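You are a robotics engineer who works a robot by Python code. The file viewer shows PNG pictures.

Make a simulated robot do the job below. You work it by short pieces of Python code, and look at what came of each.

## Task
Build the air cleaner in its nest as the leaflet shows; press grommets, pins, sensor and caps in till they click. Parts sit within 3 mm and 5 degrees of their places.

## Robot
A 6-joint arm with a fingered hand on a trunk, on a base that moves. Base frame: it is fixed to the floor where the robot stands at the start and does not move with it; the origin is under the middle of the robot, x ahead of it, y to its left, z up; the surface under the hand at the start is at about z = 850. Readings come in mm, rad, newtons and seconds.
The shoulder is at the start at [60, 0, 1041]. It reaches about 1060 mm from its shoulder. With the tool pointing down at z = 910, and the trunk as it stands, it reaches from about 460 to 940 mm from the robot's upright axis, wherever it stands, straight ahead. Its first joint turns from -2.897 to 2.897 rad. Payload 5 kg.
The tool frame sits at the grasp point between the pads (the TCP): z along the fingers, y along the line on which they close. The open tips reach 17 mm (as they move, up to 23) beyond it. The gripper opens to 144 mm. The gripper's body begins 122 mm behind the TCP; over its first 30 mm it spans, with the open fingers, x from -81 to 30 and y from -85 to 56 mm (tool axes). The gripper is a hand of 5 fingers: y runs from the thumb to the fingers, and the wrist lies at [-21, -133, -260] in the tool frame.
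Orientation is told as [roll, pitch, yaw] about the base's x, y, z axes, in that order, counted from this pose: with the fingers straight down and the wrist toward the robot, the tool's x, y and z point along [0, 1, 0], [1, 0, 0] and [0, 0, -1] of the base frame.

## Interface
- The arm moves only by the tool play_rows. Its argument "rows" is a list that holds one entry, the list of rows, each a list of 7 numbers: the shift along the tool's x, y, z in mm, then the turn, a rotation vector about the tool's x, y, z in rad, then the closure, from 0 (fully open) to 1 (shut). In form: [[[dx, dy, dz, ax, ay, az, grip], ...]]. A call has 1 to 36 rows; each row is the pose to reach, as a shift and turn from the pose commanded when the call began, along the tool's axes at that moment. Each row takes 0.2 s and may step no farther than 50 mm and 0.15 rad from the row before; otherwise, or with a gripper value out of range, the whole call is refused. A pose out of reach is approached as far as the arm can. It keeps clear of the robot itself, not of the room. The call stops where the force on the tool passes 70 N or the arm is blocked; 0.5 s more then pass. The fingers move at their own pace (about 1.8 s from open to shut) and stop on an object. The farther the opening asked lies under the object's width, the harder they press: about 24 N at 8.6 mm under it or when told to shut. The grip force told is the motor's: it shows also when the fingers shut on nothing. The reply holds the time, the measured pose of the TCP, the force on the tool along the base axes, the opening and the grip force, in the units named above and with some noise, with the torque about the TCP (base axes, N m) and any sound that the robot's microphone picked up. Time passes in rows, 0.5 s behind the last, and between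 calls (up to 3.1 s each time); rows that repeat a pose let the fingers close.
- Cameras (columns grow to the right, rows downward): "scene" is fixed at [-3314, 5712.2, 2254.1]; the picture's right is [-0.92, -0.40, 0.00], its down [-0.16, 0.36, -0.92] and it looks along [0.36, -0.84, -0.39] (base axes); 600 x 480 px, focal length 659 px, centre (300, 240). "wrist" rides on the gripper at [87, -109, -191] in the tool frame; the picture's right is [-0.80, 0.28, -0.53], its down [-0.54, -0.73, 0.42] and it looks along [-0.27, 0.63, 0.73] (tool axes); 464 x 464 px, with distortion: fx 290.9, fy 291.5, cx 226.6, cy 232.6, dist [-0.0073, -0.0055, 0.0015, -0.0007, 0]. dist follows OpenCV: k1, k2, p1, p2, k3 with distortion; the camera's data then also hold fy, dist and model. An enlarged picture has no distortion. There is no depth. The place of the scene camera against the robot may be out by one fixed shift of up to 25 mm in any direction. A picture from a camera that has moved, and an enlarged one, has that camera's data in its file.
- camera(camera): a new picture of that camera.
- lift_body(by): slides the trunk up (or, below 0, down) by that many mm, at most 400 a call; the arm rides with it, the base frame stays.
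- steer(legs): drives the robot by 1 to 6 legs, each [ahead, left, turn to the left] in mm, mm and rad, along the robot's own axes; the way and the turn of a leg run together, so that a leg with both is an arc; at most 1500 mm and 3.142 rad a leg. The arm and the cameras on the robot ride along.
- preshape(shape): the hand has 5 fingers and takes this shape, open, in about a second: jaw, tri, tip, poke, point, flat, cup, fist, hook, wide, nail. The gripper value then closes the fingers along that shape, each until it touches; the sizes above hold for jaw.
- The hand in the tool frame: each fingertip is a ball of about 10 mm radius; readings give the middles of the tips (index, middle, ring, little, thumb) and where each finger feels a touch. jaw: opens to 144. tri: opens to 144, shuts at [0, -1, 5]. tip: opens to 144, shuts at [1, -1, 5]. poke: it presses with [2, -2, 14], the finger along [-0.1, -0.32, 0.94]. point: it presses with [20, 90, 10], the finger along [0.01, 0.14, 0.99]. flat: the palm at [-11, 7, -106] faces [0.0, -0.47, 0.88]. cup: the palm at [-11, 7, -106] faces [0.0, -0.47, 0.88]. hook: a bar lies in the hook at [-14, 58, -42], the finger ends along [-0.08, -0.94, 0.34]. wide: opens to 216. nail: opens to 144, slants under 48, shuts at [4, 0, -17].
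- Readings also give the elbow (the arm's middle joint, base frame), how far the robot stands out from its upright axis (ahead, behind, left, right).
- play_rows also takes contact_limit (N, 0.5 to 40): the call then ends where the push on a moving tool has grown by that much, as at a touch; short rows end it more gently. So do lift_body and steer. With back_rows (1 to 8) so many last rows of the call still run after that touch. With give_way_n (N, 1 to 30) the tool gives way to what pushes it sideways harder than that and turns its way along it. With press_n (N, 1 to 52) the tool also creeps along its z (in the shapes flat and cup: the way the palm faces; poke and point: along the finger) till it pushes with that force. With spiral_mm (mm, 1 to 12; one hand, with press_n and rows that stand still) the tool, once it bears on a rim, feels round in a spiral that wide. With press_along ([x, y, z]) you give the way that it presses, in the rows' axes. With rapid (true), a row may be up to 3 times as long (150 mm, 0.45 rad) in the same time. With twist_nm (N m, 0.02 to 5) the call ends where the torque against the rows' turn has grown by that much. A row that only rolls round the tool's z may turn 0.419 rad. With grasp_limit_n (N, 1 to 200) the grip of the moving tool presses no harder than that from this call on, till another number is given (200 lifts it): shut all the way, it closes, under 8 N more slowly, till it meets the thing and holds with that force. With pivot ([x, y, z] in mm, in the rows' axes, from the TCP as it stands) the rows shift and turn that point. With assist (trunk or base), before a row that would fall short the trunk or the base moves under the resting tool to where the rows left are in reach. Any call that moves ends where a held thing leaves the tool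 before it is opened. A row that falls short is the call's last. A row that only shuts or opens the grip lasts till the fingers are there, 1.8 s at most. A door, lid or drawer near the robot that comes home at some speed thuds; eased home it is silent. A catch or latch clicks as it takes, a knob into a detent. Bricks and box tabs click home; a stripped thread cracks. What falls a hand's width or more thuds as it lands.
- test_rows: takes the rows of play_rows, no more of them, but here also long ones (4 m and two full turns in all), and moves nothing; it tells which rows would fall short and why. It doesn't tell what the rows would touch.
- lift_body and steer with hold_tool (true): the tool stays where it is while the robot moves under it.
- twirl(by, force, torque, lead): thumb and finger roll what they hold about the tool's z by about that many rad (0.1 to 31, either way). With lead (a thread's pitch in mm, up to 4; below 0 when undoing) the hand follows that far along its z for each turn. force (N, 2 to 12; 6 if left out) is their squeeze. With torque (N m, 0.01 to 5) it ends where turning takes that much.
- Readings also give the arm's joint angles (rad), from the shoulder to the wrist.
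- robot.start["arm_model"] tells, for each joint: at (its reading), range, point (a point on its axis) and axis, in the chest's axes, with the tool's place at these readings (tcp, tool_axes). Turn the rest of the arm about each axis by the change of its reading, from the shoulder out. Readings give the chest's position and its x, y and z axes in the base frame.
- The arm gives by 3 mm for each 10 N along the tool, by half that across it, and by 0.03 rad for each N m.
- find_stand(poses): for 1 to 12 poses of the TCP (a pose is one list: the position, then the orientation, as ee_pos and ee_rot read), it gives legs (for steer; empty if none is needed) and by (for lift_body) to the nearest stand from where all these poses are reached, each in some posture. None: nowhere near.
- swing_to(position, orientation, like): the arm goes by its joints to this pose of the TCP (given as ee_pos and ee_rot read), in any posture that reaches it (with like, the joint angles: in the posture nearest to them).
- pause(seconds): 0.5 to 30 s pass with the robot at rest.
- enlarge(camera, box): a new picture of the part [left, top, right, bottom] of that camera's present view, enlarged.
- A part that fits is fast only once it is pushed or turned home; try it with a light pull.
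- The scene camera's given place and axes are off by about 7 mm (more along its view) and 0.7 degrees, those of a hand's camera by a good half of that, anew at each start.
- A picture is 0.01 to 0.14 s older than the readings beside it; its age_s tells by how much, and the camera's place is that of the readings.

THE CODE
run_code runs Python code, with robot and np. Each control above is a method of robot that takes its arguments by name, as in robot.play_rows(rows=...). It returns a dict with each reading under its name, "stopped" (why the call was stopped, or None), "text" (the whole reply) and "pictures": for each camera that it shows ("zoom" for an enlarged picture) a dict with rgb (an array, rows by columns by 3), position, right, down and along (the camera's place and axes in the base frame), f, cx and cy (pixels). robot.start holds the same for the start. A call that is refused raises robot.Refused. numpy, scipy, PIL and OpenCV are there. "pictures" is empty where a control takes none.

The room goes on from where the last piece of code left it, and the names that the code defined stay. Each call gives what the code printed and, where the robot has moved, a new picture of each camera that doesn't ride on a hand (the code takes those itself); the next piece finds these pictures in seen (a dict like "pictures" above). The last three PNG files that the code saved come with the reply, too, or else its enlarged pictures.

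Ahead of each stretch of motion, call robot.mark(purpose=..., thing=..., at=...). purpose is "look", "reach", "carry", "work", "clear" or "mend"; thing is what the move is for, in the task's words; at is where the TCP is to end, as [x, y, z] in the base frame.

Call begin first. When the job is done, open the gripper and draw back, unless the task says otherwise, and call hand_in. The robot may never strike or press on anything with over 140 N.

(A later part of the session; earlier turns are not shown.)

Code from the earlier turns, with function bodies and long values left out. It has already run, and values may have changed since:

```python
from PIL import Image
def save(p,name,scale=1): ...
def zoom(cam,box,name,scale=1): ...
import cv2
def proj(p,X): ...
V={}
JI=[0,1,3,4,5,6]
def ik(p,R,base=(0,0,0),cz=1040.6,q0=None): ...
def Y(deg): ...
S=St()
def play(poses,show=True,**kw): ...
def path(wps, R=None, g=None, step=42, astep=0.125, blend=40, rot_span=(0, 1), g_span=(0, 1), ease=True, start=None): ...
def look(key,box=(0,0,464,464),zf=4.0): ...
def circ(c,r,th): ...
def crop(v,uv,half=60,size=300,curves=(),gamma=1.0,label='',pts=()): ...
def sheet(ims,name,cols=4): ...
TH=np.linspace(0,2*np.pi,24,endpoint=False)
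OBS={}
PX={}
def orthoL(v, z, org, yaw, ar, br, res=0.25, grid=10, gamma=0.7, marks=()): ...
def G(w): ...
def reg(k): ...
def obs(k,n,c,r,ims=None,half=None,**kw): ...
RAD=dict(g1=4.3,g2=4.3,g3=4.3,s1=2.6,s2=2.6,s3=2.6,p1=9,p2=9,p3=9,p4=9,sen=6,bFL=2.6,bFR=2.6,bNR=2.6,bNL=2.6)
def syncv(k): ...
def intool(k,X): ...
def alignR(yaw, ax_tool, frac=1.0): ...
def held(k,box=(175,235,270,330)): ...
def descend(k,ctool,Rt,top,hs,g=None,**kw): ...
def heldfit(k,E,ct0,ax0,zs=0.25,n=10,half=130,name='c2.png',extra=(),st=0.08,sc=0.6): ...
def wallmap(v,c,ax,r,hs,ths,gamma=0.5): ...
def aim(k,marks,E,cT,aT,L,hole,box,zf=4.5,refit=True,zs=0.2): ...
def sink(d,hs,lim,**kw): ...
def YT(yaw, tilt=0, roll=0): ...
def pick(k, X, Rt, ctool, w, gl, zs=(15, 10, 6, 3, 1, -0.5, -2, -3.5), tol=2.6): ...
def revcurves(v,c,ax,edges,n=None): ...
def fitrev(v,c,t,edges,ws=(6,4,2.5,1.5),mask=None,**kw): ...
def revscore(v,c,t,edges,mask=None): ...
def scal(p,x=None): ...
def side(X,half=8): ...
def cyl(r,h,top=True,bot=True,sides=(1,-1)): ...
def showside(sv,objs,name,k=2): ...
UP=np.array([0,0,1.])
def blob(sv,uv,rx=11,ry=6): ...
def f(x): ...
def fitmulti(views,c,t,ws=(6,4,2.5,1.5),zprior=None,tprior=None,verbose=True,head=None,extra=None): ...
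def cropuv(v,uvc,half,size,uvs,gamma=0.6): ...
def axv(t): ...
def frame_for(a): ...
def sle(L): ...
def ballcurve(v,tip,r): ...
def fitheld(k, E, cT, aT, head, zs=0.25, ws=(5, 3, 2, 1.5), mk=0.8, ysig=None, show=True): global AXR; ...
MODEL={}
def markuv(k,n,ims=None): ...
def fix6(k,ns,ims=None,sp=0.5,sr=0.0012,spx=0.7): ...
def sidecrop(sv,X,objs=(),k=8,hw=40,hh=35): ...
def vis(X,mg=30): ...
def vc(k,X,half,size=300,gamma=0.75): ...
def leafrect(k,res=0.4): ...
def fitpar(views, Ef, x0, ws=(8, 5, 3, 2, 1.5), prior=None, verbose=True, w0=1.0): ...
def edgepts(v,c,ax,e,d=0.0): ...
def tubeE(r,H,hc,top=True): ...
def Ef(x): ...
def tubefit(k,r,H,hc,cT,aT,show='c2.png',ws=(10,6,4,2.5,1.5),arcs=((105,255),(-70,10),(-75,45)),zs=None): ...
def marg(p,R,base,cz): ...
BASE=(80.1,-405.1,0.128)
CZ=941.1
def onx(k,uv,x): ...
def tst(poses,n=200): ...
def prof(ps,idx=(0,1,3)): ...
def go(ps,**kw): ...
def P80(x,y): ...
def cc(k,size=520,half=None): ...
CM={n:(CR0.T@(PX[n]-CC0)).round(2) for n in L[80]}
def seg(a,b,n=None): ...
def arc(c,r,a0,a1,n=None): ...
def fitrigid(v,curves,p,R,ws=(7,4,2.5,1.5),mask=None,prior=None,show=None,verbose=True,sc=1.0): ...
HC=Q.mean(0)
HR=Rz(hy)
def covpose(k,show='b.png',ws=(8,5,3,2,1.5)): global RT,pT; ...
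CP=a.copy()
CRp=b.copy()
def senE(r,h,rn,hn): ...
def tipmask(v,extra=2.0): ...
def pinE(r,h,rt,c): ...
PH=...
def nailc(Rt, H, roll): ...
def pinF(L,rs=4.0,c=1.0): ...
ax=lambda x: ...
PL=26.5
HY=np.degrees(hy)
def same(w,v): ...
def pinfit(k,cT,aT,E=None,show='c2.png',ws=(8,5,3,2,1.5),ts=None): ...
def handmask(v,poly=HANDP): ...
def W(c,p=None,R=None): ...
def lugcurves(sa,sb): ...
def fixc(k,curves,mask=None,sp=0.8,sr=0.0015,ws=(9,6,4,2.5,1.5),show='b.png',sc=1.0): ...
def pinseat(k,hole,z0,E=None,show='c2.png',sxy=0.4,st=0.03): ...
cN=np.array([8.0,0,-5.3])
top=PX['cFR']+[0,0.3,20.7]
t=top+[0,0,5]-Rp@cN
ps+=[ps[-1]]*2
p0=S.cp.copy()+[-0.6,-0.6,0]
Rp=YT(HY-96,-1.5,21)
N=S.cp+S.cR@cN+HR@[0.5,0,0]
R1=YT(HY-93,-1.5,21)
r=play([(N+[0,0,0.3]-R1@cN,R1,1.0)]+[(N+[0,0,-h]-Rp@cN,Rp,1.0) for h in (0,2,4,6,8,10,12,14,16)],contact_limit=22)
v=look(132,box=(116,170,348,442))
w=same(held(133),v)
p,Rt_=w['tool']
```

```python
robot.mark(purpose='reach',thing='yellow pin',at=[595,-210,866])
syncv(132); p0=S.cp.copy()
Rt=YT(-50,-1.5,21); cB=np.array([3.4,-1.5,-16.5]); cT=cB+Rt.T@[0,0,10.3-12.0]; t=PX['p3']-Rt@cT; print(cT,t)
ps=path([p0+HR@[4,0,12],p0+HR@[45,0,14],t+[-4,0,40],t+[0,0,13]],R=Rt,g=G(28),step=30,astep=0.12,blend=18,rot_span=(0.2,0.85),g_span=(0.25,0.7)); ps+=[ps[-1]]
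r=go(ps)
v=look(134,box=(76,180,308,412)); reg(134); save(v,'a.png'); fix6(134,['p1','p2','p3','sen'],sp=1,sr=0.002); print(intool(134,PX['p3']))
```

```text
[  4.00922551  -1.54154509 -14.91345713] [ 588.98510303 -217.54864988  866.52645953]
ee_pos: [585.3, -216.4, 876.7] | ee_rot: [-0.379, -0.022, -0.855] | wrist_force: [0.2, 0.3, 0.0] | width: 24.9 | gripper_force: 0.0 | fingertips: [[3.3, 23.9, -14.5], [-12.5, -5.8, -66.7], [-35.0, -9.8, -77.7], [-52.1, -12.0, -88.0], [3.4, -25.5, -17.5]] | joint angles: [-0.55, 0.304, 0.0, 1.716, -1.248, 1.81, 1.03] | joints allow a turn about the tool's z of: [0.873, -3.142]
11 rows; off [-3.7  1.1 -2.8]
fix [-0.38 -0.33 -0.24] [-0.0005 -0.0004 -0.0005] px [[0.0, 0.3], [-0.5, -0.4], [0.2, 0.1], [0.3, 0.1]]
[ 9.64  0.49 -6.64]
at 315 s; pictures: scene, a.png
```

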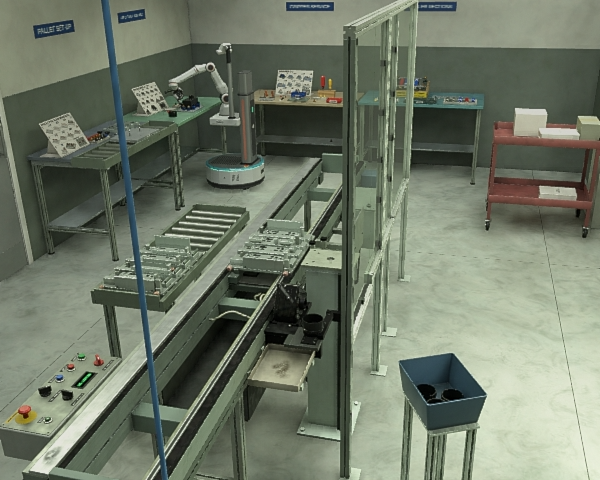

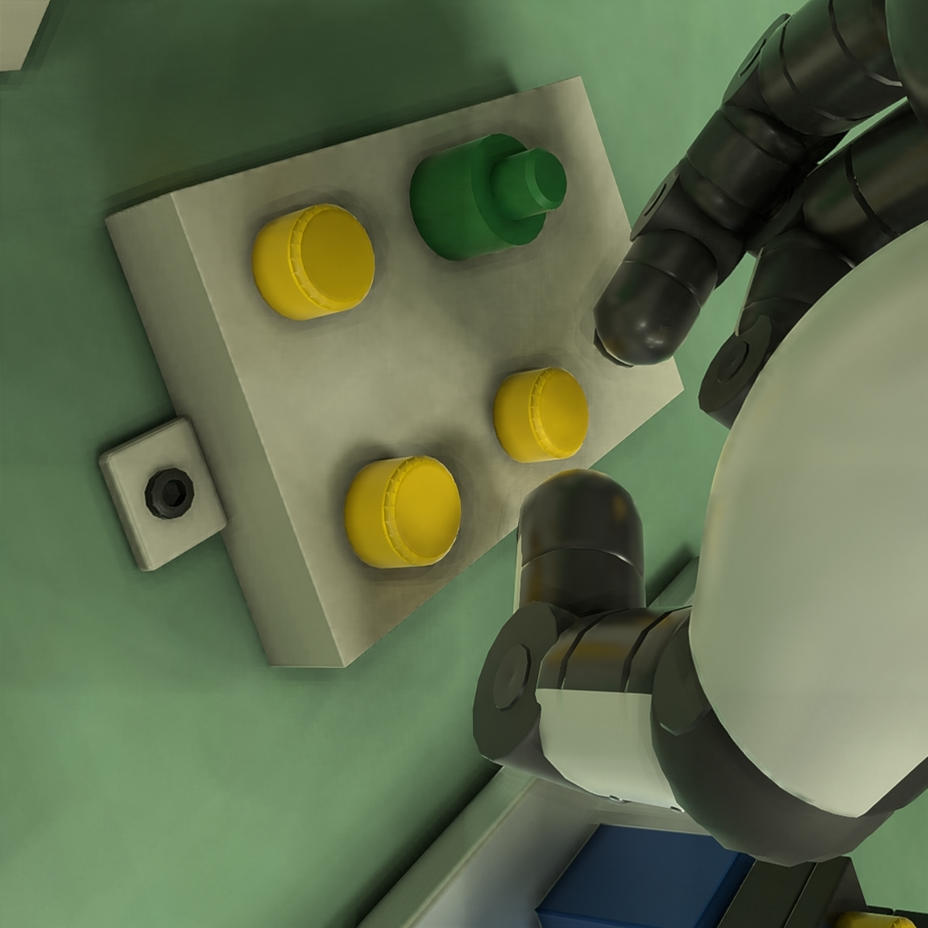

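```python
Rt=YT(-50,-1.5,21); aT=Rt.T@UP
r=pick(134,PX['p3'],Rt,cT,27,4.5,zs=(8,5,2.5,.5,-1,-2.5,-4))
def pincarry(hole,yaw,sa,via=()):
    global cT,aT
    robot.mark(purpose='carry',thing='yellow pin',at=[float(q) for q in (hole+[0,0,-2]).round()])
    p0=S.cp.copy(); up=[(p0+[0,0,h],S.cR,1.0) for h in (3,8,15,23,31)]
    Rn=YT(yaw,-1.5,21); tp=hole+[0,0,9]-Rn@(cT-PL*aT)
    ps=up+path([p0+[0,0,72],*via,tp+HR@[30*sa,0,8],tp],R=Rn,step=34,astep=0.13,blend=28,rot_span=(0.05,0.8),start=up[-1]); ps+=[ps[-1]]
    return go(ps)
r=pincarry(PX['cFL'],HY-96,1)
v=look(135,box=(116,170,348,442)); reg(135); fixc(135,lugcurves(1,1),handmask(v),sp=1.2)
w=same(held(136),v); cT,aT=pinfit(136,cT+[0,0,-0.5],aT,ws=(14,10,6,4,2,1.5))
p,Rt_=w['tool']; print('tip from hole',p+Rt_@(cT-PL*aT)-PX['cFL'],p-S.cp)
```

```text
ee_pos: [588.0, -216.8, 867.0] | ee_rot: [-0.363, -0.021, -0.861] | wrist_force: [0.4, 0.3, 0.1] | width: 27.0 | gripper_force: 0.1 | fingertips: [[3.4, 24.8, -15.6], [-12.5, -5.8, -66.7], [-35.0, -9.8, -77.7], [-52.1, -12.0, -88.0], [3.4, -25.5, -17.5]] | touch: [[7.2, 17.7, -4.9], -, -, -, -] | joint angles: [-0.543, 0.312, 0.0, 1.726, -1.232, 1.775, 1.068] | joints allow a turn about the tool's z of: [1.047, -3.316] | stopped in row 7: the force on the tool changed by as much as was asked; the commanded pose now lies on the row's line, as far along as the tool got
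from aim [-0.99  0.75  0.47]
ee_pos: [588.2, -217.6, 866.4] | ee_rot: [-0.359, -0.022, -0.862] | wrist_force: [-1.4, -1.1, 3.8] | mean force: [0.15, -0.58, 3.78] | width: 12.7 | gripper_force: 5.0 | fingertips: [[5.6, 14.3, -15.3], [-12.3, -4.8, -78.6], [-35.2, -8.4, -87.7], [-52.3, -9.5, -95.9], [3.2, -19.5, -17.9]] | touch: [[6.9, 6.9, -11.2], -, -, -, [6.0, -11.2, -14.9]] | joint angles: [-0.545, 0.311, 0.0, 1.73, -1.23, 1.77, 1.073] | joints allow a turn about the tool's z of: [1.047, -3.316]
Traceback (most recent call last):
  File "code201", line 10, in <module>
    r=pincarry(PX['cFL'],HY-96,1)
  File "code201", line 9, in pincarry
    return go(ps)
  File "code152", line 3, in go
    tx=tst(ps,400); assert tx.startswith('every row'),tx
                           ~~~~~~~~~~~~~^^^^^^^^^^^^^
AssertionError: would fall short: row 12 (row 12: joint 5 at its end (1 is at the shoulder); short by 11.0 mm and 0.017 rad; another posture of the arm reaches the last pose; with assist the robot looks for a place from which the rows are in reach)
at 318 s; pictures: scene
```

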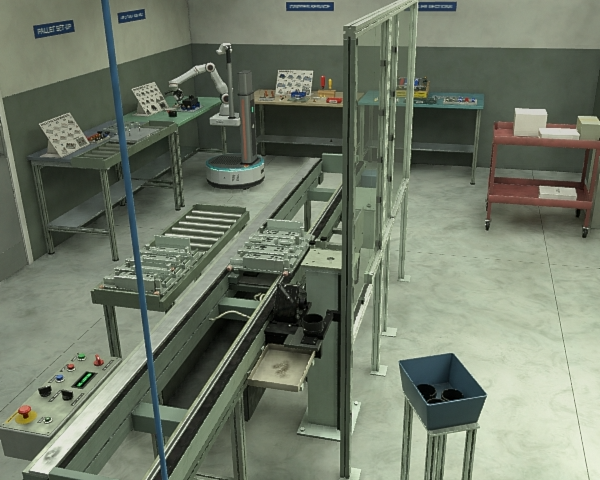

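```python
def prof(ps):
    q=np.array(S.r['joint angles']); out=[]
    for p,R,g in ps:
        q,e1,e2=ik(p,R,BASE,CZ,q); out.append(np.r_[q[JI],e1].round(2))
    return np.array(out)
np.set_printoptions(suppress=True,linewidth=160)
def pinpath(hole,yaw,sa,via=(),roll=21,span=(0.05,0.8),h0=72):
    p0=S.cp.copy(); up=[(p0+[0,0,h],S.cR,1.0) for h in (3,8,15,23,31)]
    Rn=YT(yaw,-1.5,roll); tp=hole+[0,0,9]-Rn@(cT-PL*aT)
    ps=up+path([p0+[0,0,h0],*via,tp+HR@[30*sa,0,8],tp],R=Rn,step=34,astep=0.13,blend=28,rot_span=span,start=up[-1]); return ps+[ps[-1]]
ps=pinpath(PX['cFL'],HY-96,1); print(prof(ps+[(ps[-1][0]-[0,0,25],ps[-1][1],1)]))
for yaw,span in ((HY-96,(0.3,1.0)),(HY-90,(0.3,1.0)),(HY-93,(0.5,1.0))):
    ps=pinpath(PX['cFL'],yaw,1,span=span); print(yaw,tst(ps+[(ps[-1][0]-[0,0,25],ps[-1][1],1)]))
```

```text
[[-0.55  0.32  1.72 -1.24  1.79  1.06  0.  ]
 [-0.55  0.31  1.71 -1.24  1.8   1.05  0.  ]
 [-0.55  0.31  1.7  -1.25  1.82  1.03  0.  ]
 [-0.55  0.3   1.69 -1.26  1.83  1.01  0.  ]
 [-0.55  0.29  1.68 -1.27  1.85  0.99  0.  ]
 [-0.55  0.29  1.65 -1.29  1.91  0.95  0.  ]
 [-0.55  0.32  1.54 -1.35  2.1   0.9   0.  ]
 [-0.58  0.37  1.46 -1.39  2.27  0.9   0.  ]
 [-0.61  0.42  1.39 -1.44  2.45  0.9   0.  ]
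 [-0.64  0.47  1.31 -1.52  2.64  0.87  0.  ]
 [-0.66  0.51  1.24 -1.63  2.86  0.8   0.86]
 [-0.7   0.5   1.26 -1.57  2.86  0.89  4.46]
 [-0.72  0.48  1.3  -1.55  2.86  0.92  1.36]
 [-0.72  0.47  1.32 -1.55  2.86  0.93  0.13]
 [-0.72  0.47  1.32 -1.55  2.86  0.93  0.13]
 [-0.72  0.48  1.36 -1.38  2.69  1.1   0.  ]]
-88.26433247464861 every row is in reach
-82.26433247464861 every row is in reach
-85.26433247464861 every row is in reach
at 318 s; pictures: scene
```

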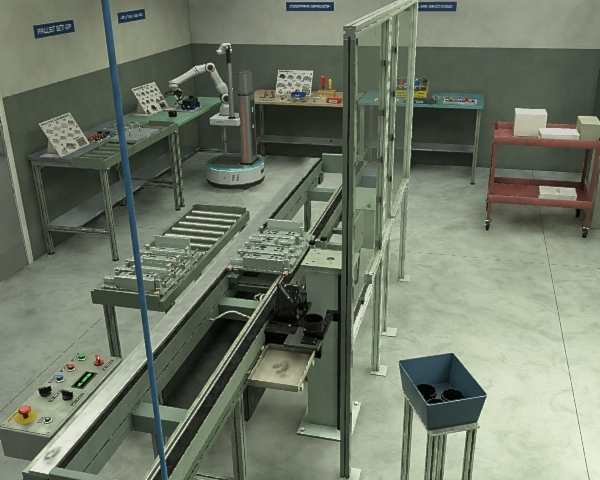

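```python
robot.mark(purpose='carry',thing='yellow pin',at=[474,-85,925])
ps=pinpath(PX['cFL'],HY-89,1,span=(0.25,0.95)); print(prof(ps)[:,4]); r=go(ps)
v=look(135,box=(116,170,348,442)); reg(135); fixc(135,lugcurves(1,1),handmask(v),sp=1.2)
w=same(held(136),v); cT,aT=pinfit(136,cT+[0,0,0],aT,ws=(14,10,6,4,2,1.5))
p,Rt_=w['tool']; print('tip from hole',p+Rt_@(cT-PL*aT)-PX['cFL'],p-S.cp); save(v,'a.png',0.7)
```

```text
[1.79 1.8  1.82 1.83 1.85 1.89 1.98 2.1  2.26 2.43 2.61 2.78 2.76 2.74 2.74]
ee_pos: [470.0, -86.7, 940.8] | ee_rot: [-0.36, -0.019, -1.411] | wrist_force: [0.0, -0.5, 0.3] | width: 10.7 | gripper_force: 3.0 | fingertips: [[3.9, 13.5, -16.4], [-12.1, -4.6, -77.5], [-36.2, -8.0, -86.8], [-52.1, -10.1, -95.5], [3.2, -19.5, -17.9]] | touch: [[5.3, 5.6, -13.9], -, -, -, [5.5, -10.4, -14.4]] | joint angles: [-0.745, 0.438, 0.0, 1.361, -1.48, 2.719, 0.965] | joints allow a turn about the tool's z of: [0.0, -4.014]
15 rows; off [-1.4 -0.4  1. ]
fix [ 2.6   0.57 -0.42] [-0.0009 -0.0001 -0.0008] {'hole': -0.3, 'out': 0.0, 's1': 0.9, 's2': -1.3, 'top': None, 'seam': -0.2, 'lseam': 0.3}
top [481.33 -81.43 952.84] tilt [-0.3  1.2] in tool [  3.76  -2.7  -14.4 ] [-0.355 -0.002 -0.935]
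tip from hole [1.40385771 1.00302663 9.57746788] [1.91730627 0.57943719 0.92646967]
at 322 s; pictures: scene, b.png, c2.png, a.png
```

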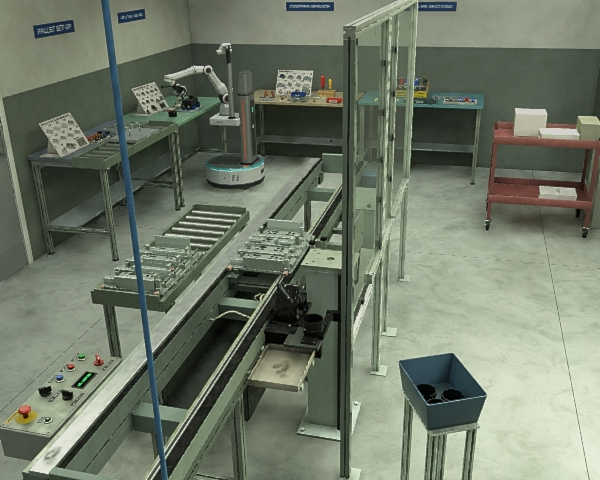

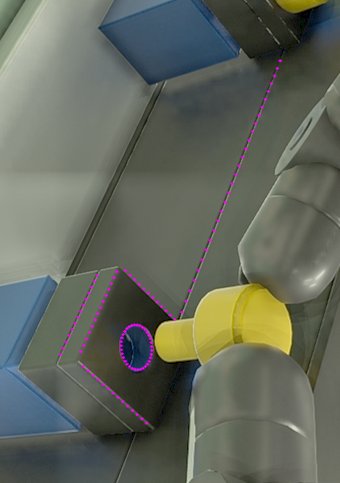

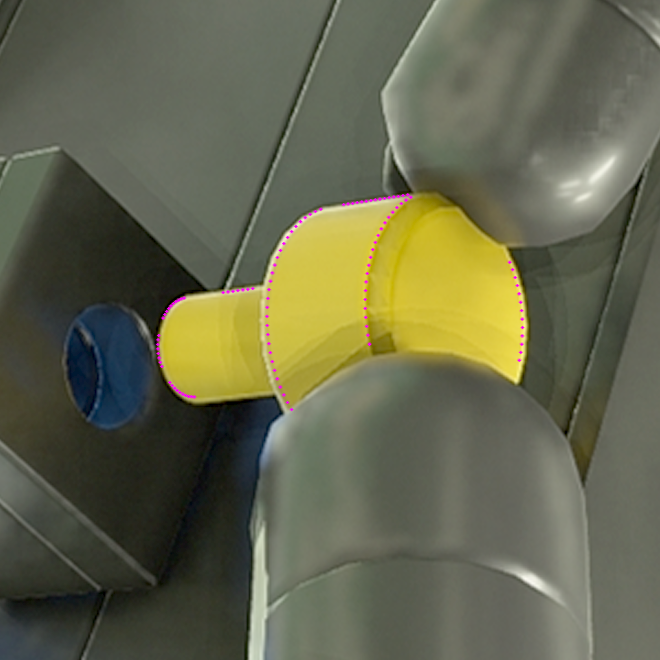

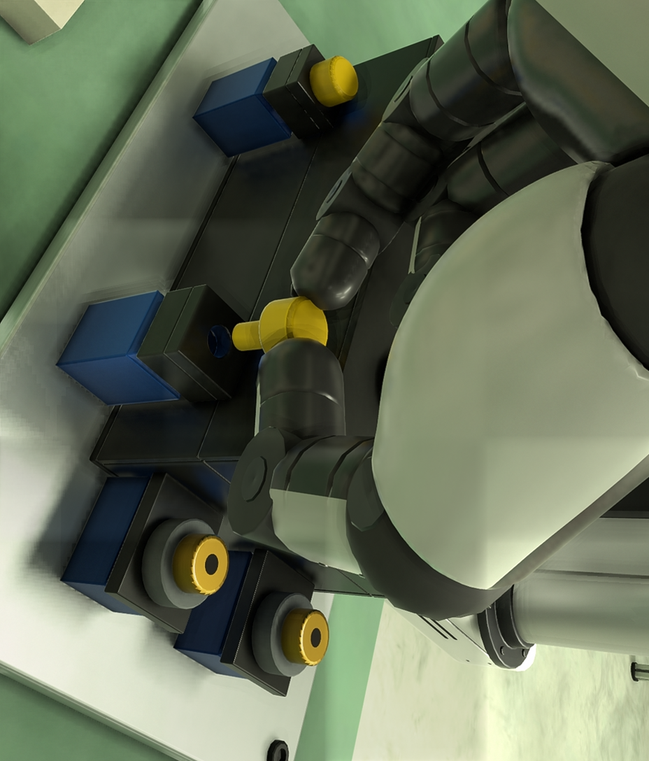

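```python
v=look(137,box=(96,130,348,464)); reg(137); ims=[]
for n,r_,kw in (('SN',2.68,dict(pol=1)),('SF',2.68,dict(pol=1))):
    c,rr=obs(137,'tmp',PX[n],r_,ims,ws=(14,8,4,2),**kw); OBS.pop((137,'tmp')); print(n,(c-PX[n]).round(2),rr)
for n in ('bNL','bFR','t3','t2'):
    u=proj(v,PX[n])[0]; ims.append(crop(v,u,40,200,[circ(PX[n],RAD[n],TH[::3])],0.6,n))
sheet(ims,'a.png',6)
# the blue support under this lug, in nest axes
im=orthoL(v,901,HC,HY,(50,95),(35,90),res=0.1,grid=5,gamma=0.55); Image.fromarray(im).save('b.png')
im=orthoL(V[94],901,HC,HY,(-95,-50),(35,90),res=0.1,grid=5,gamma=0.55); Image.fromarray(im).save('c.png')
```

```text
SN [-2.29 -0.51  0.  ] 2.687347222474009
SF [-2.68 -0.38  0.  ] 2.694902019307916
at 322 s; pictures: a.png, b.png, c.png
```

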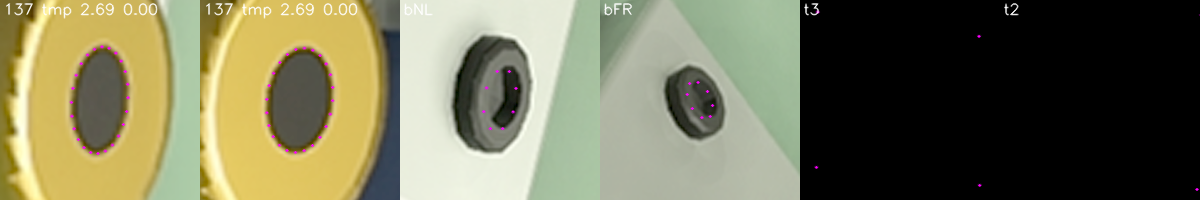

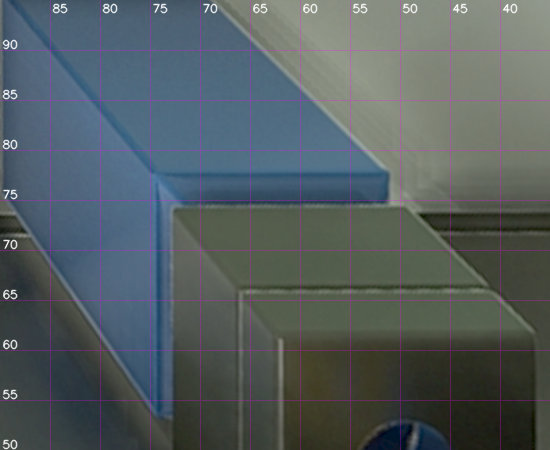

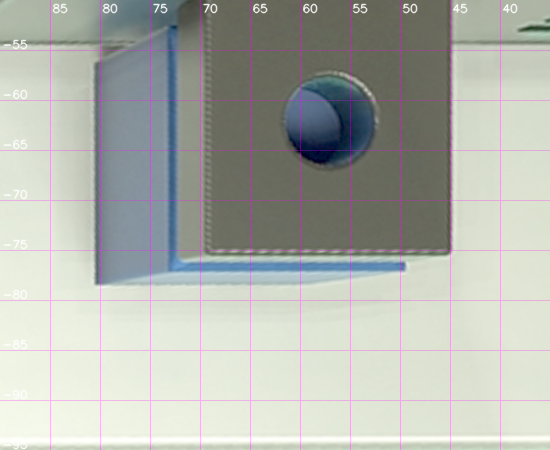

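```python
def pinlook(k,hole,sa,sb,E=None,box=(116,170,348,442),**kw):
    global cT,aT
    v=look(k,box=box); reg(k); fixc(k,lugcurves(sa,sb),handmask(v),show=None,sp=1.5)
    w=same(held(k+1),v); cT,aT=pinfit(k+1,cT,aT,E=E,show=None,**kw)
    p,Rt_=w['tool']; tipw=p+Rt_@(cT-PL*aT); print('tip from hole',(tipw-hole).round(2),'vs cmd',(p-S.cp).round(2))
    im=cropuv(w,proj(w,tipw+[0,0,8])[0],120,720,np.vstack([fitpar.used[0],proj(w,circ(hole,4.65,TH))]),0.55); Image.fromarray(im).save('a.png')
    return tipw-hole
# the assembly's model follows its slide
SH=np.array([-2.2,-0.4,0]); CP=CP+SH
for n in CM: PX[n]=CP+CRp@CM[n]
fixc(135,lugcurves(1,1),handmask(V[135]),sp=1.2,show=None); same(V[136],V[135])
bT=cT-PL*aT; Rt=alignR(HY-89,aT) if False else V[135]['tool'][1]
r=descend(135,bT,S.cR,PX['cFL'],(6.5,4,2.4,2.2))
d=pinlook(138,PX['cFL'],1,1)
```

```text
fix [0.87 0.73 0.25] [-0.0007 -0.     -0.0006] {'hole': -0.3, 'out': 0.2, 's1': 0.9, 's2': -1.1, 'top': None, 'seam': 0.0, 'lseam': 0.0}
ee_pos: [470.1, -86.9, 932.3] | ee_rot: [-0.372, -0.021, -1.412] | wrist_force: [0.7, 0.0, -0.5] | width: 10.4 | gripper_force: 2.7 | fingertips: [[4.1, 14.4, -14.8], [-12.0, -4.9, -76.0], [-36.2, -8.0, -86.8], [-52.1, -10.1, -95.5], [3.2, -19.5, -17.9]] | touch: [[5.0, 5.0, -12.9], -, -, -, [4.3, -11.6, -14.5]] | joint angles: [-0.744, 0.443, 0.0, 1.377, -1.447, 2.686, 0.995] | joints allow a turn about the tool's z of: [0.0, -4.014]
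from seat [0.33 0.14 1.07]
fix [0.17 0.33 1.37] [-0.0004 -0.0001 -0.0003] {'hole': -0.4, 'out': 0.0, 's1': 1.2, 's2': -0.5, 'top': None, 'seam': -0.0, 'lseam': 0.0}
top [478.83 -82.64 945.47] tilt [ 0.7 -0. ] in tool [  3.83  -2.75 -14.43] [-0.352  0.024 -0.936]
tip from hole [0.67 0.74 2.2 ] vs cmd [0.84 0.03 0.05]
at 323 s; pictures: scene, a.png
```

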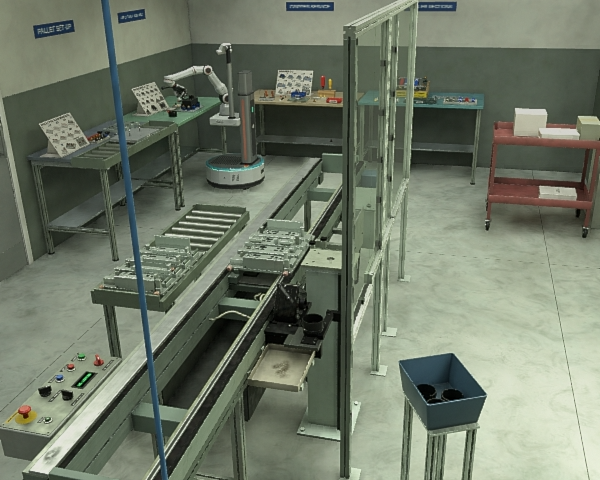

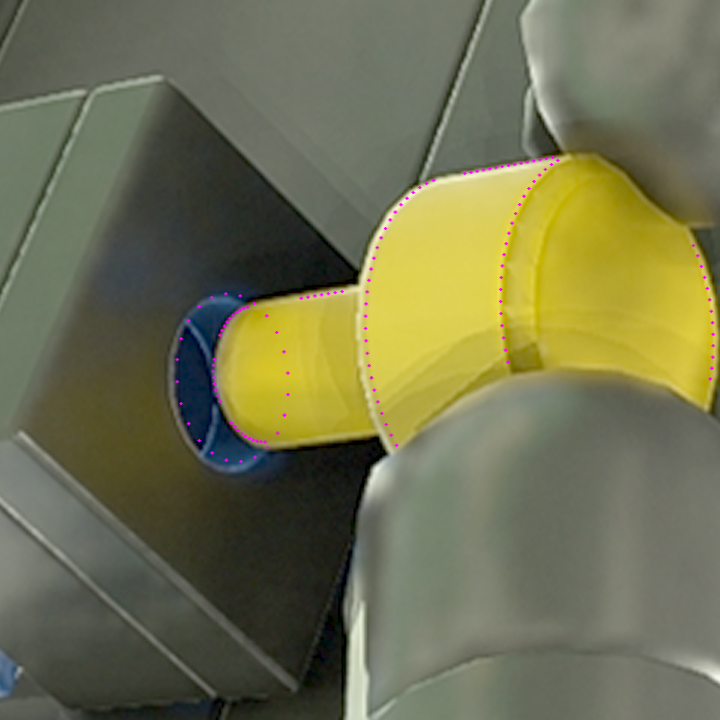

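```python
r=sink(np.array([0.5,0.5,0]),(0.8,2,3.2,4.6,6,7.5,9,10.5,12),3)
v=look(140,box=(116,170,348,442)); reg(140); fixc(140,lugcurves(1,1),handmask(v),show=None,sp=1.2)
w=same(held(141),v); p,Rt_=w['tool']; X=pinseat(141,PX['cFL'],(p+Rt_@cT)[2])
```

```text
ee_pos: [468.7, -88.7, 930.9] | ee_rot: [-0.37, -0.021, -1.413] | wrist_force: [0.7, 0.5, -1.0] | width: 10.7 | gripper_force: 3.0 | fingertips: [[4.1, 14.4, -14.8], [-12.0, -4.9, -76.0], [-36.2, -8.0, -86.8], [-52.1, -10.1, -95.5], [3.2, -19.5, -17.9]] | touch: [[5.0, 6.7, -13.4], -, -, -, [5.8, -10.9, -14.2]] | joint angles: [-0.744, 0.44, 0.0, 1.384, -1.433, 2.672, 1.011] | joints allow a turn about the tool's z of: [0.0, -4.014] | stopped in row 4: the force on the tool changed by as much as was asked; the commanded pose now lies on the row's line, as far along as the tool got
sank [-0.57 -1.16 -2.53]
fix [0.03 0.92 0.28] [-0.0006  0.     -0.0005] {'hole': 0.2, 'out': 0.0, 's1': 1.4, 's2': -0.1, 'top': None, 'seam': -0.0, 'lseam': 0.0}
top [-0.13  0.23 26.5 ] tilt [-1.3  0.2] in tool [  3.77  -2.81 -14.37]
at 324 s; pictures: scene, c2.png
```

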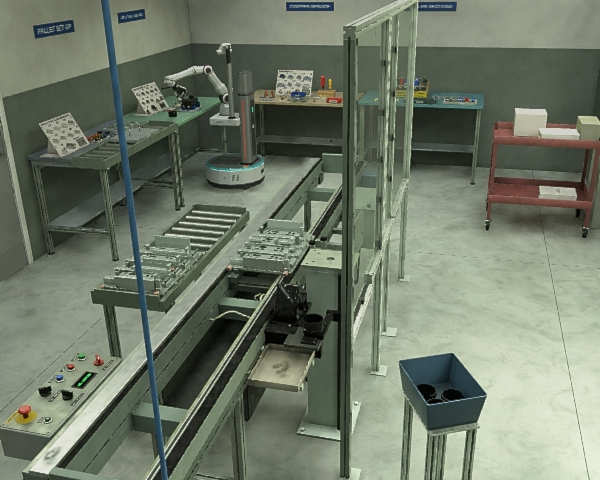

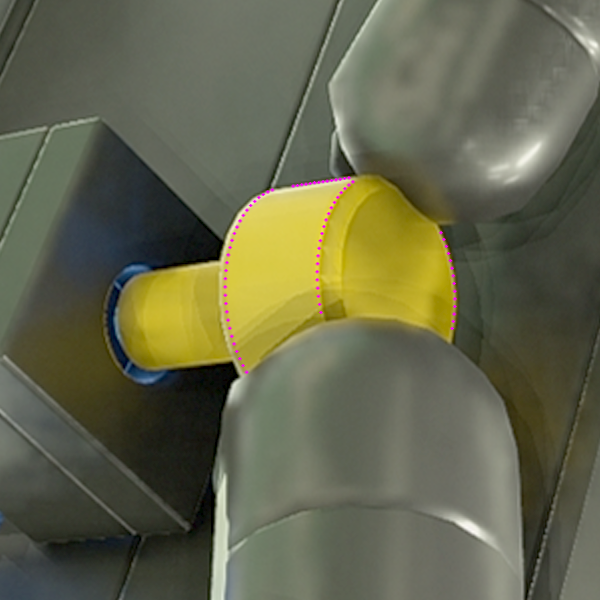

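```python
p0=S.cp.copy(); sh=np.array([0.8,0.9,0])
r=play([(p0+sh*0.7+[0,0,0.7],S.cR,1.0),(p0+sh+[0,0,0.5],S.cR,1.0)]+[(p0+sh+[0,0,-h],S.cR,1.0) for h in (0.7,2,3.5,5,6.5,8,9.5)],contact_limit=3); print(S.p-p0-sh)
v=look(142,box=(116,170,348,442)); reg(142); fixc(142,lugcurves(1,1),handmask(v),show=None,sp=1.2)
w=same(held(143),v); p,Rt_=w['tool']; X=pinseat(143,PX['cFL'],(p+Rt_@cT)[2])
```

```text
ee_pos: [470.4, -86.8, 927.7] | ee_rot: [-0.37, -0.021, -1.413] | wrist_force: [0.1, -0.3, 0.8] | width: 10.6 | gripper_force: 3.5 | fingertips: [[4.4, 13.6, -15.3], [-11.9, -5.4, -77.6], [-36.2, -8.0, -86.8], [-52.1, -10.1, -95.5], [3.2, -19.5, -17.9]] | touch: [[4.8, 5.5, -13.2], -, -, -, [5.5, -11.0, -13.3]] | joint angles: [-0.744, 0.445, 0.0, 1.384, -1.421, 2.658, 1.025] | joints allow a turn about the tool's z of: [0.0, -4.014] | stopped in row 8: the force on the tool changed by as much as was asked; the commanded pose now lies on the row's line, as far along as the tool got
[ 0.9  1.  -3.2]
fix [0.25 0.46 0.85] [-0.0004 -0.     -0.0003] {'hole': -0.5, 'out': 0.0, 's1': 1.6, 's2': -0.4, 'top': None, 'seam': -0.3, 'lseam': 0.0}
top [ 0.19  0.9  22.48] tilt [-0.6  1.5] in tool [  3.76  -2.64 -13.5 ]
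at 326 s; pictures: scene, c2.png
```

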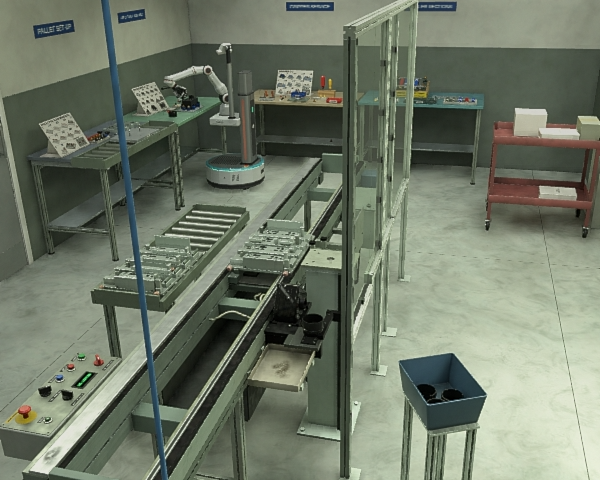

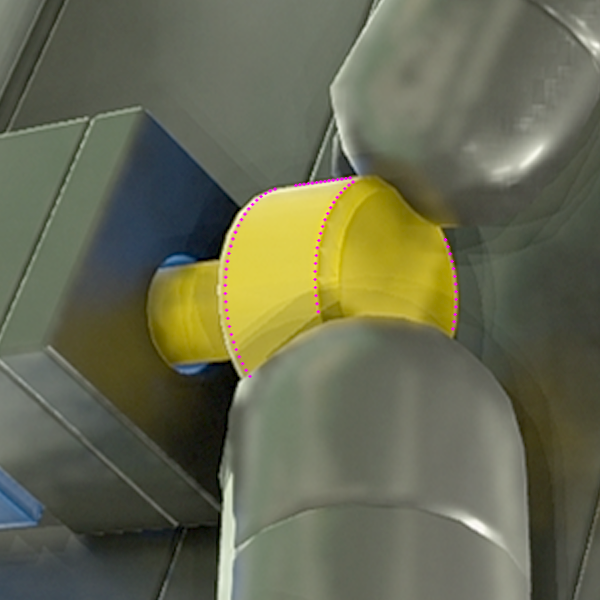

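```python
robot.mark(purpose='work',thing='yellow pin',at=[470,-87,915])
p0=S.cp.copy()+[-0.2,-0.4,0]
r=play([(p0+[0,0,-h],S.cR,1.0) for h in (0.5,2,4,6,8,10,12,14,16,18,20,21)],contact_limit=20,grasp_limit_n=14); print(S.p-p0)
v=look(144,box=(116,170,348,442)); reg(144); fixc(144,lugcurves(1,1),handmask(v),show=None,sp=1.2)
w=same(held(145),v); p,Rt_=w['tool']; X=pinseat(145,PX['cFL'],(p+Rt_@cT)[2],st=0.01,sxy=0.2)
```

```text
ee_pos: [471.3, -86.7, 919.2] | ee_rot: [-0.365, -0.024, -1.408] | wrist_force: [0.7, 2.5, 1.4] | width: 8.4 | gripper_force: 13.8 | fingertips: [[4.4, 13.6, -15.3], [-12.2, -3.3, -83.5], [-35.8, -6.0, -93.1], [-51.7, -7.6, -100.4], [2.1, -18.7, -18.0]] | touch: [[5.0, 5.8, -9.9], [-17.6, 34.0, -32.8], -, -, [4.2, -10.7, -12.0]] | joint angles: [-0.745, 0.45, 0.0, 1.4, -1.381, 2.606, 1.073] | joints allow a turn about the tool's z of: [0.175, -4.014] | stopped in row 11: the force on the tool changed by as much as was asked; the commanded pose now lies on the row's line, as far along as the tool got
[ 1.1  0.5 -8.5]
fix [ 0.16  0.04 -0.25] [-0.  0. -0.] {'hole': None, 'out': 0.0, 's1': -0.0, 's2': -0.0, 'top': None, 'seam': None, 'lseam': -0.1}
top [ 0.76 -0.4  12.73] tilt [ 0.6 -0.2] in tool [  3.33  -1.64 -12.04]
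at 329 s; pictures: scene, c2.png
```

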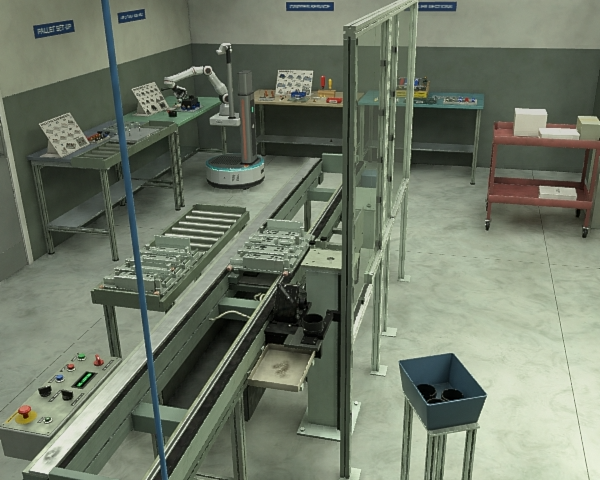

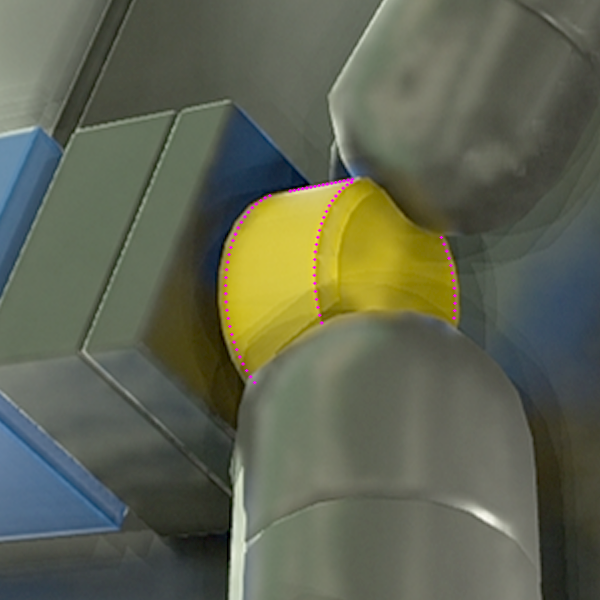

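```python
syncv(144); Xp=S.cp+S.cR@np.array([3.6,-2,-13.]); cX=np.array([3.6,-2,-13.])
yaw=np.degrees(np.arctan2(S.cR[1,1],S.cR[0,1])); print(yaw)
ps=[]
for ro,h in ((23.5,0),(27,0),(30,0),(32,0.5),(32,2.5),(32,4.5),(32,6.5),(32,8.5),(32,10.5),(32,12.5),(32,14)):
    Rn=YT(yaw,-1.5,ro); ps.append((Xp+[-0.4,0,-h]-Rn@cX,Rn,1.0))
print(prof(ps)[:,4]); r=go(ps,contact_limit=22)
v=look(146,box=(96,130,348,464)); reg(146); fixc(146,lugcurves(1,1),handmask(v),show=None,sp=1.2); save(v,'a.png',0.7)
w=same(held(147),v); p,Rt_=w['tool']; X=pinseat(147,PX['cFL'],(p+Rt_@cX)[2],st=0.01,sxy=0.2)
```

```text
-80.68819258570406
[2.69 2.83 2.86 2.86 2.86 2.86 2.86 2.86 2.86 2.86 2.86]
Traceback (most recent call last):
  File "code209", line 6, in <module>
    print(prof(ps)[:,4]); r=go(ps,contact_limit=22)
                            ~~^^^^^^^^^^^^^^^^^^^^^
  File "code152", line 3, in go
    tx=tst(ps,400); assert tx.startswith('every row'),tx
                           ~~~~~~~~~~~~~^^^^^^^^^^^^^
AssertionError: would fall short: row 4 (row 4: joint 5 at its end (1 is at the shoulder); short by 2.0 mm and 0.052 rad; the last pose is in reach with the trunk moved by 50.0 mm; with assist the robot looks for a place from which the rows are in reach)
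at 329 s; pictures: scene
```

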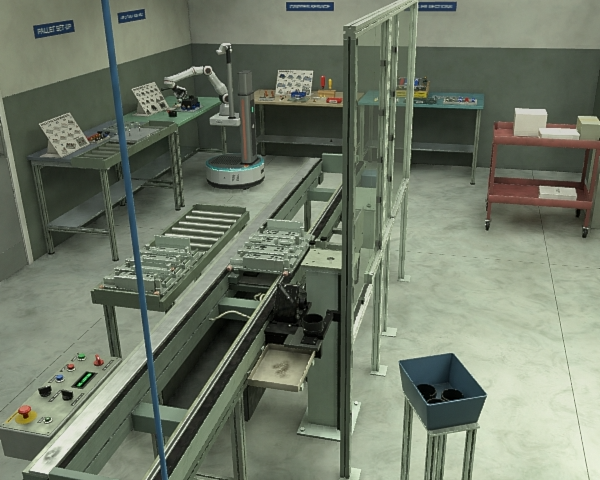

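```python
ps=[]
for dy,ro,h in ((2.5,22.5,0),(5,24.5,0),(7,26,0.5),(7,26,2.5),(7,26,4.5),(7,26,6.5),(7,26,8.5),(7,26,10.5),(7,26,12.5),(7,26,14)):
    Rn=YT(yaw+dy,-1.5,ro); ps.append((Xp+[-0.4,0,-h]-Rn@cX,Rn,1.0))
print(prof(ps)[:,4]); r=go(ps,contact_limit=22)
v=look(146,box=(96,130,348,464)); reg(146); fixc(146,lugcurves(1,1),handmask(v),show=None,sp=1.2); save(v,'a.png',0.7)
w=same(held(147),v); p,Rt_=w['tool']; X=pinseat(147,PX['cFL'],(p+Rt_@cX)[2],st=0.01,sxy=0.2)
```

```text
[2.62 2.65 2.67 2.66 2.65 2.64 2.63 2.62 2.61 2.6 ]
ee_pos: [471.6, -87.1, 917.5] | ee_rot: [-0.445, -0.015, -1.286] | wrist_force: [-0.2, 0.8, 4.7] | width: 8.7 | gripper_force: 14.4 | fingertips: [[3.5, 13.0, -16.4], [-12.2, -3.3, -83.5], [-35.8, -6.0, -93.1], [-51.7, -7.6, -100.4], [2.2, -17.4, -17.8]] | touch: [[4.4, 7.0, -11.1], -, -, -, [1.0, -14.7, -13.3]] | joint angles: [-0.752, 0.476, 0.0, 1.377, -1.44, 2.634, 0.902] | joints allow a turn about the tool's z of: [0.0, -3.84] | heard: snap | stopped in row 10: the force on the tool changed by as much as was asked; the commanded pose now lies on the row's line, as far along as the tool got
10 rows; off [ 0.8  1.  11.3]
fix [-0.26  0.32 -0.08] [-0.  0. -0.] {'hole': None, 'out': -0.0, 's1': 0.0, 's2': -0.4, 'top': None, 'seam': None, 'lseam': -0.0}
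top [ 0.75 -0.46 10.51] tilt [ 0.1 -0.4] in tool [  2.84  -1.29 -11.71]
at 332 s; pictures: scene, a.png, c2.png
```

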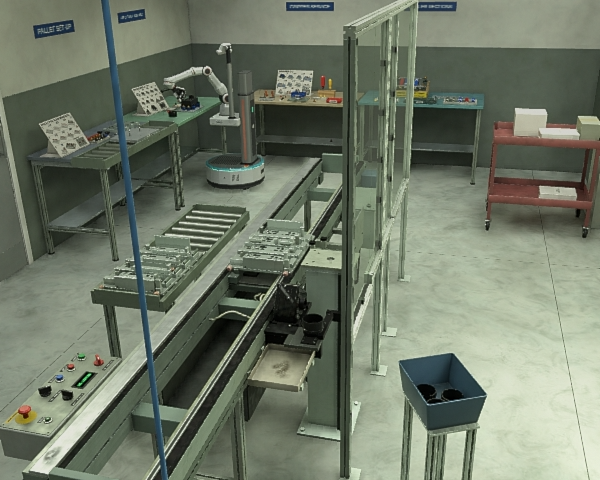

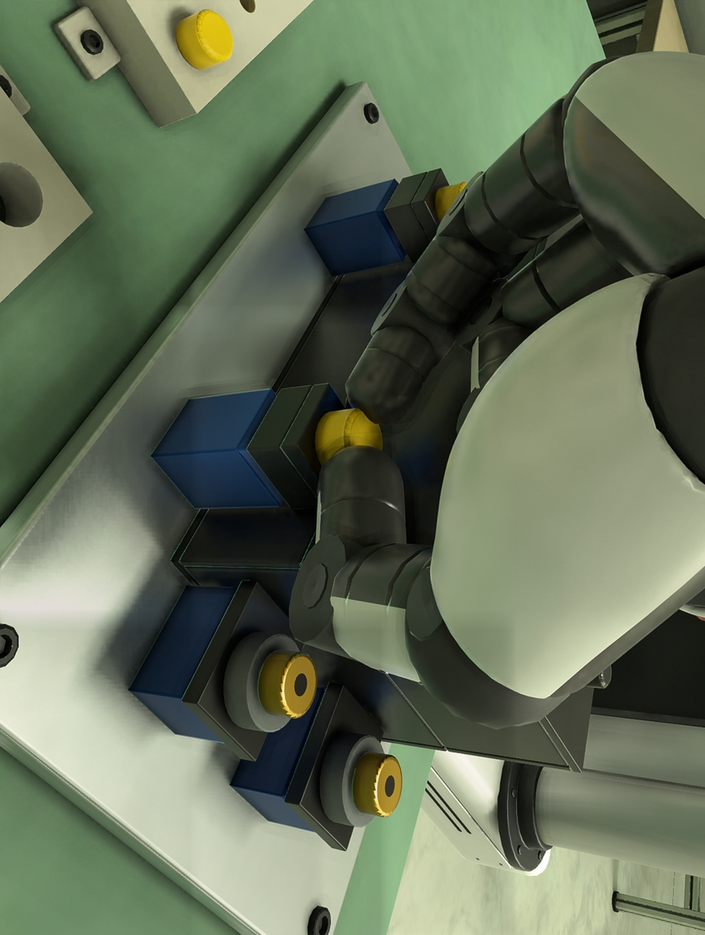

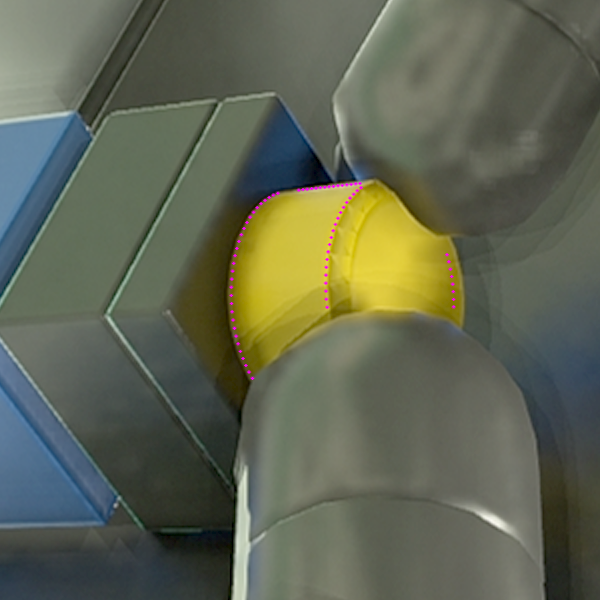

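```python
v=V[146]; ims=[]
MODEL['p2']=PH
fix6(146,['p2'],None,sp=0.7,sr=0.001); fix6(146,['p2','bFR','bNL'],ims,sp=0.7,sr=0.001)
for n in ('SN','SF'):
    c,rr=obs(146,'tmp',PX[n]+[-2,0,0],2.68,ims,ws=(10,6,3,2),pol=1); OBS.pop((146,'tmp')); print(n,(c-PX[n]).round(2),rr)
sheet(ims,'a.png',5)
def marg2(p,R,base,cz):
    m,q=marg(np.array(p,float),R,base,cz); return round(float(min(m,(q[1]+0.5)*2 if m>0 else m)),2)
POS={'p1':((633,-162,867),YT(60,0,25)),'p2':((589,-169,867),YT(98,0,25)),'p2up':((560,-170,960),YT(98,0,25)),'NL':((353,-100,917),YT(92,0,25)),'NLup':((330,-100,950),YT(92,0,25)),'NR':((369,-219,917),YT(105,0,26)),'NRup':((345,-222,950),YT(105,0,26)),
 'sen':((639,-204,875),Y(30)),'boss':((438,-93,985),Y(20)),'redR':((754,-433,850),Y(0)),'redRup':((754,-433,900),Y(0)),'redL':((550,73,850),Y(10)),'n':((388,-105,970),Y(8)),'ring':((410,214,890),Y(45)),'ringP':((428,-187,1030),Y(0))}
for base in ((-40,-380),(-60,-330),(-100,-330),(-60,-270),(-100,-250),(-68,-185),(-20,-480)):
    print(base,{n:marg2(p,R,(*base,0.128),941) for n,(p,R) in POS.items()})
```

```text
fix [-0.19  0.13 -0.16] [ 0.      0.0001 -0.    ] px [[-0.0, 0.1]]
fix [-0.23  0.12 -0.31] [ 0.0007 -0.     -0.0003] px [[0.4, -0.4], [-1.6, 0.8], [0.1, 0.0]]
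SN [-0.75  0.01  0.  ] 2.685688480482906
SF [-1.3  -0.11  0.  ] 2.703404623897364
(-40, -380) {'p1': 0.69, 'p2': 0.45, 'p2up': 0.59, 'NL': 0.13, 'NLup': -0.05, 'NR': 0.2, 'NRup': -0.01, 'sen': 0.83, 'boss': 0.55, 'redR': 1.14, 'redRup': 1.21, 'redL': 0.98, 'n': 0.34, 'ring': 1.04, 'ringP': 0.26}
(-60, -330) {'p1': 0.72, 'p2': 0.37, 'p2up': 0.48, 'NL': 0.13, 'NLup': -0.07, 'NR': 0.11, 'NRup': 0.14, 'sen': 0.89, 'boss': 0.5, 'redR': 1.26, 'redRup': 1.19, 'redL': 0.91, 'n': 0.24, 'ring': 0.92, 'ringP': 0.24}
(-100, -330) {'p1': 0.86, 'p2': 0.39, 'p2up': 0.49, 'NL': 0.27, 'NLup': 0.18, 'NR': 0.12, 'NRup': 0.15, 'sen': 1.04, 'boss': 0.63, 'redR': 1.05, 'redRup': 0.96, 'redL': 1.03, 'n': 0.45, 'ring': 1.02, 'ringP': 0.45}
(-60, -270) {'p1': 0.69, 'p2': 0.26, 'p2up': 0.36, 'NL': 0.04, 'NLup': -0.16, 'NR': -0.05, 'NRup': -0.05, 'sen': 0.88, 'boss': 0.37, 'redR': 1.19, 'redRup': 1.11, 'redL': 0.77, 'n': 0.06, 'ring': 0.76, 'ringP': 0.14}
(-100, -250) {'p1': 0.83, 'p2': 0.26, 'p2up': 0.34, 'NL': 0.24, 'NLup': 0.1, 'NR': -0.06, 'NRup': -0.06, 'sen': 1.04, 'boss': 0.56, 'redR': 0.92, 'redRup': 0.82, 'redL': 0.86, 'n': 0.25, 'ring': 0.81, 'ringP': 0.35}
(-68, -185) {'p1': 0.73, 'p2': 0.13, 'p2up': 0.19, 'NL': 0.13, 'NLup': -0.07, 'NR': -0.21, 'NRup': -0.22, 'sen': 0.95, 'boss': 0.32, 'redR': 0.97, 'redRup': 0.87, 'redL': 0.65, 'n': -0.03, 'ring': 0.59, 'ringP': 0.17}
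(-20, -480) {'p1': 0.76, 'p2': 0.65, 'p2up': 0.79, 'NL': 0.29, 'NLup': 0.27, 'NR': 0.19, 'NRup': -0.02, 'sen': 0.86, 'boss': 0.7, 'redR': 1.03, 'redRup': 1.1, 'redL': 1.25, 'n': 0.59, 'ring': 1.14, 'ringP': 0.53}
at 332 s; pictures: a.png
```

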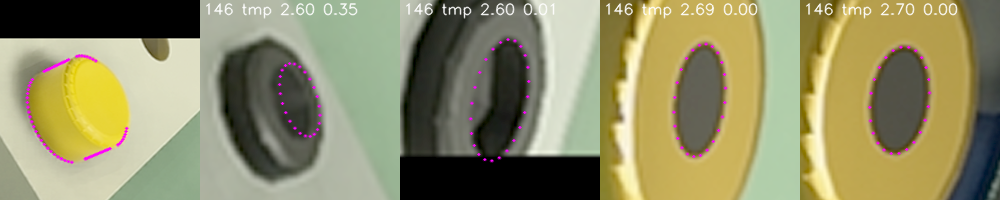

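```python
for base in ((-80,-420),(-100,-420),(-70,-450)):
    print(base,{n:marg2(p,R,(*base,0.128),941) for n,(p,R) in POS.items()})
z=zoom('scene',(190,130,340,250),'a.png',1.0); q=scal({'raw0':z})
im=np.array(z['rgb']).astype(np.uint8); im=cv2.resize(im,None,fx=1.7,fy=1.7,interpolation=cv2.INTER_CUBIC)
for c,col in (((80,-405),(0,255,255)),((-90,-420),(255,0,255))):
    for u in proj(q,circ(np.array([*c,0.]),319,TH))*1.7: cv2.circle(im,(int(u[0]),int(u[1])),2,col,-1)
Image.fromarray(im).save('a.png')
```

```text
(-80, -420) {'p1': 0.87, 'p2': 0.55, 'p2up': 0.68, 'NL': 0.31, 'NLup': 0.3, 'NR': 0.31, 'NRup': 0.26, 'sen': 1.01, 'boss': 0.71, 'redR': 1.22, 'redRup': 1.15, 'redL': 1.22, 'n': 0.57, 'ring': 1.25, 'ringP': 0.57}
(-100, -420) {'p1': 0.94, 'p2': 0.56, 'p2up': 0.68, 'NL': 0.36, 'NLup': 0.37, 'NR': 0.36, 'NRup': 0.35, 'sen': 1.09, 'boss': 0.76, 'redR': 1.12, 'redRup': 1.03, 'redL': 1.24, 'n': 0.61, 'ring': 1.2, 'ringP': 0.67}
(-70, -450) {'p1': 0.88, 'p2': 0.6, 'p2up': 0.74, 'NL': 0.34, 'NLup': 0.35, 'NR': 0.29, 'NRup': 0.23, 'sen': 1.0, 'boss': 0.74, 'redR': 1.25, 'redRup': 1.2, 'redL': 1.24, 'n': 0.61, 'ring': 1.15, 'ringP': 0.63}
at 332 s; pictures: a.png
```

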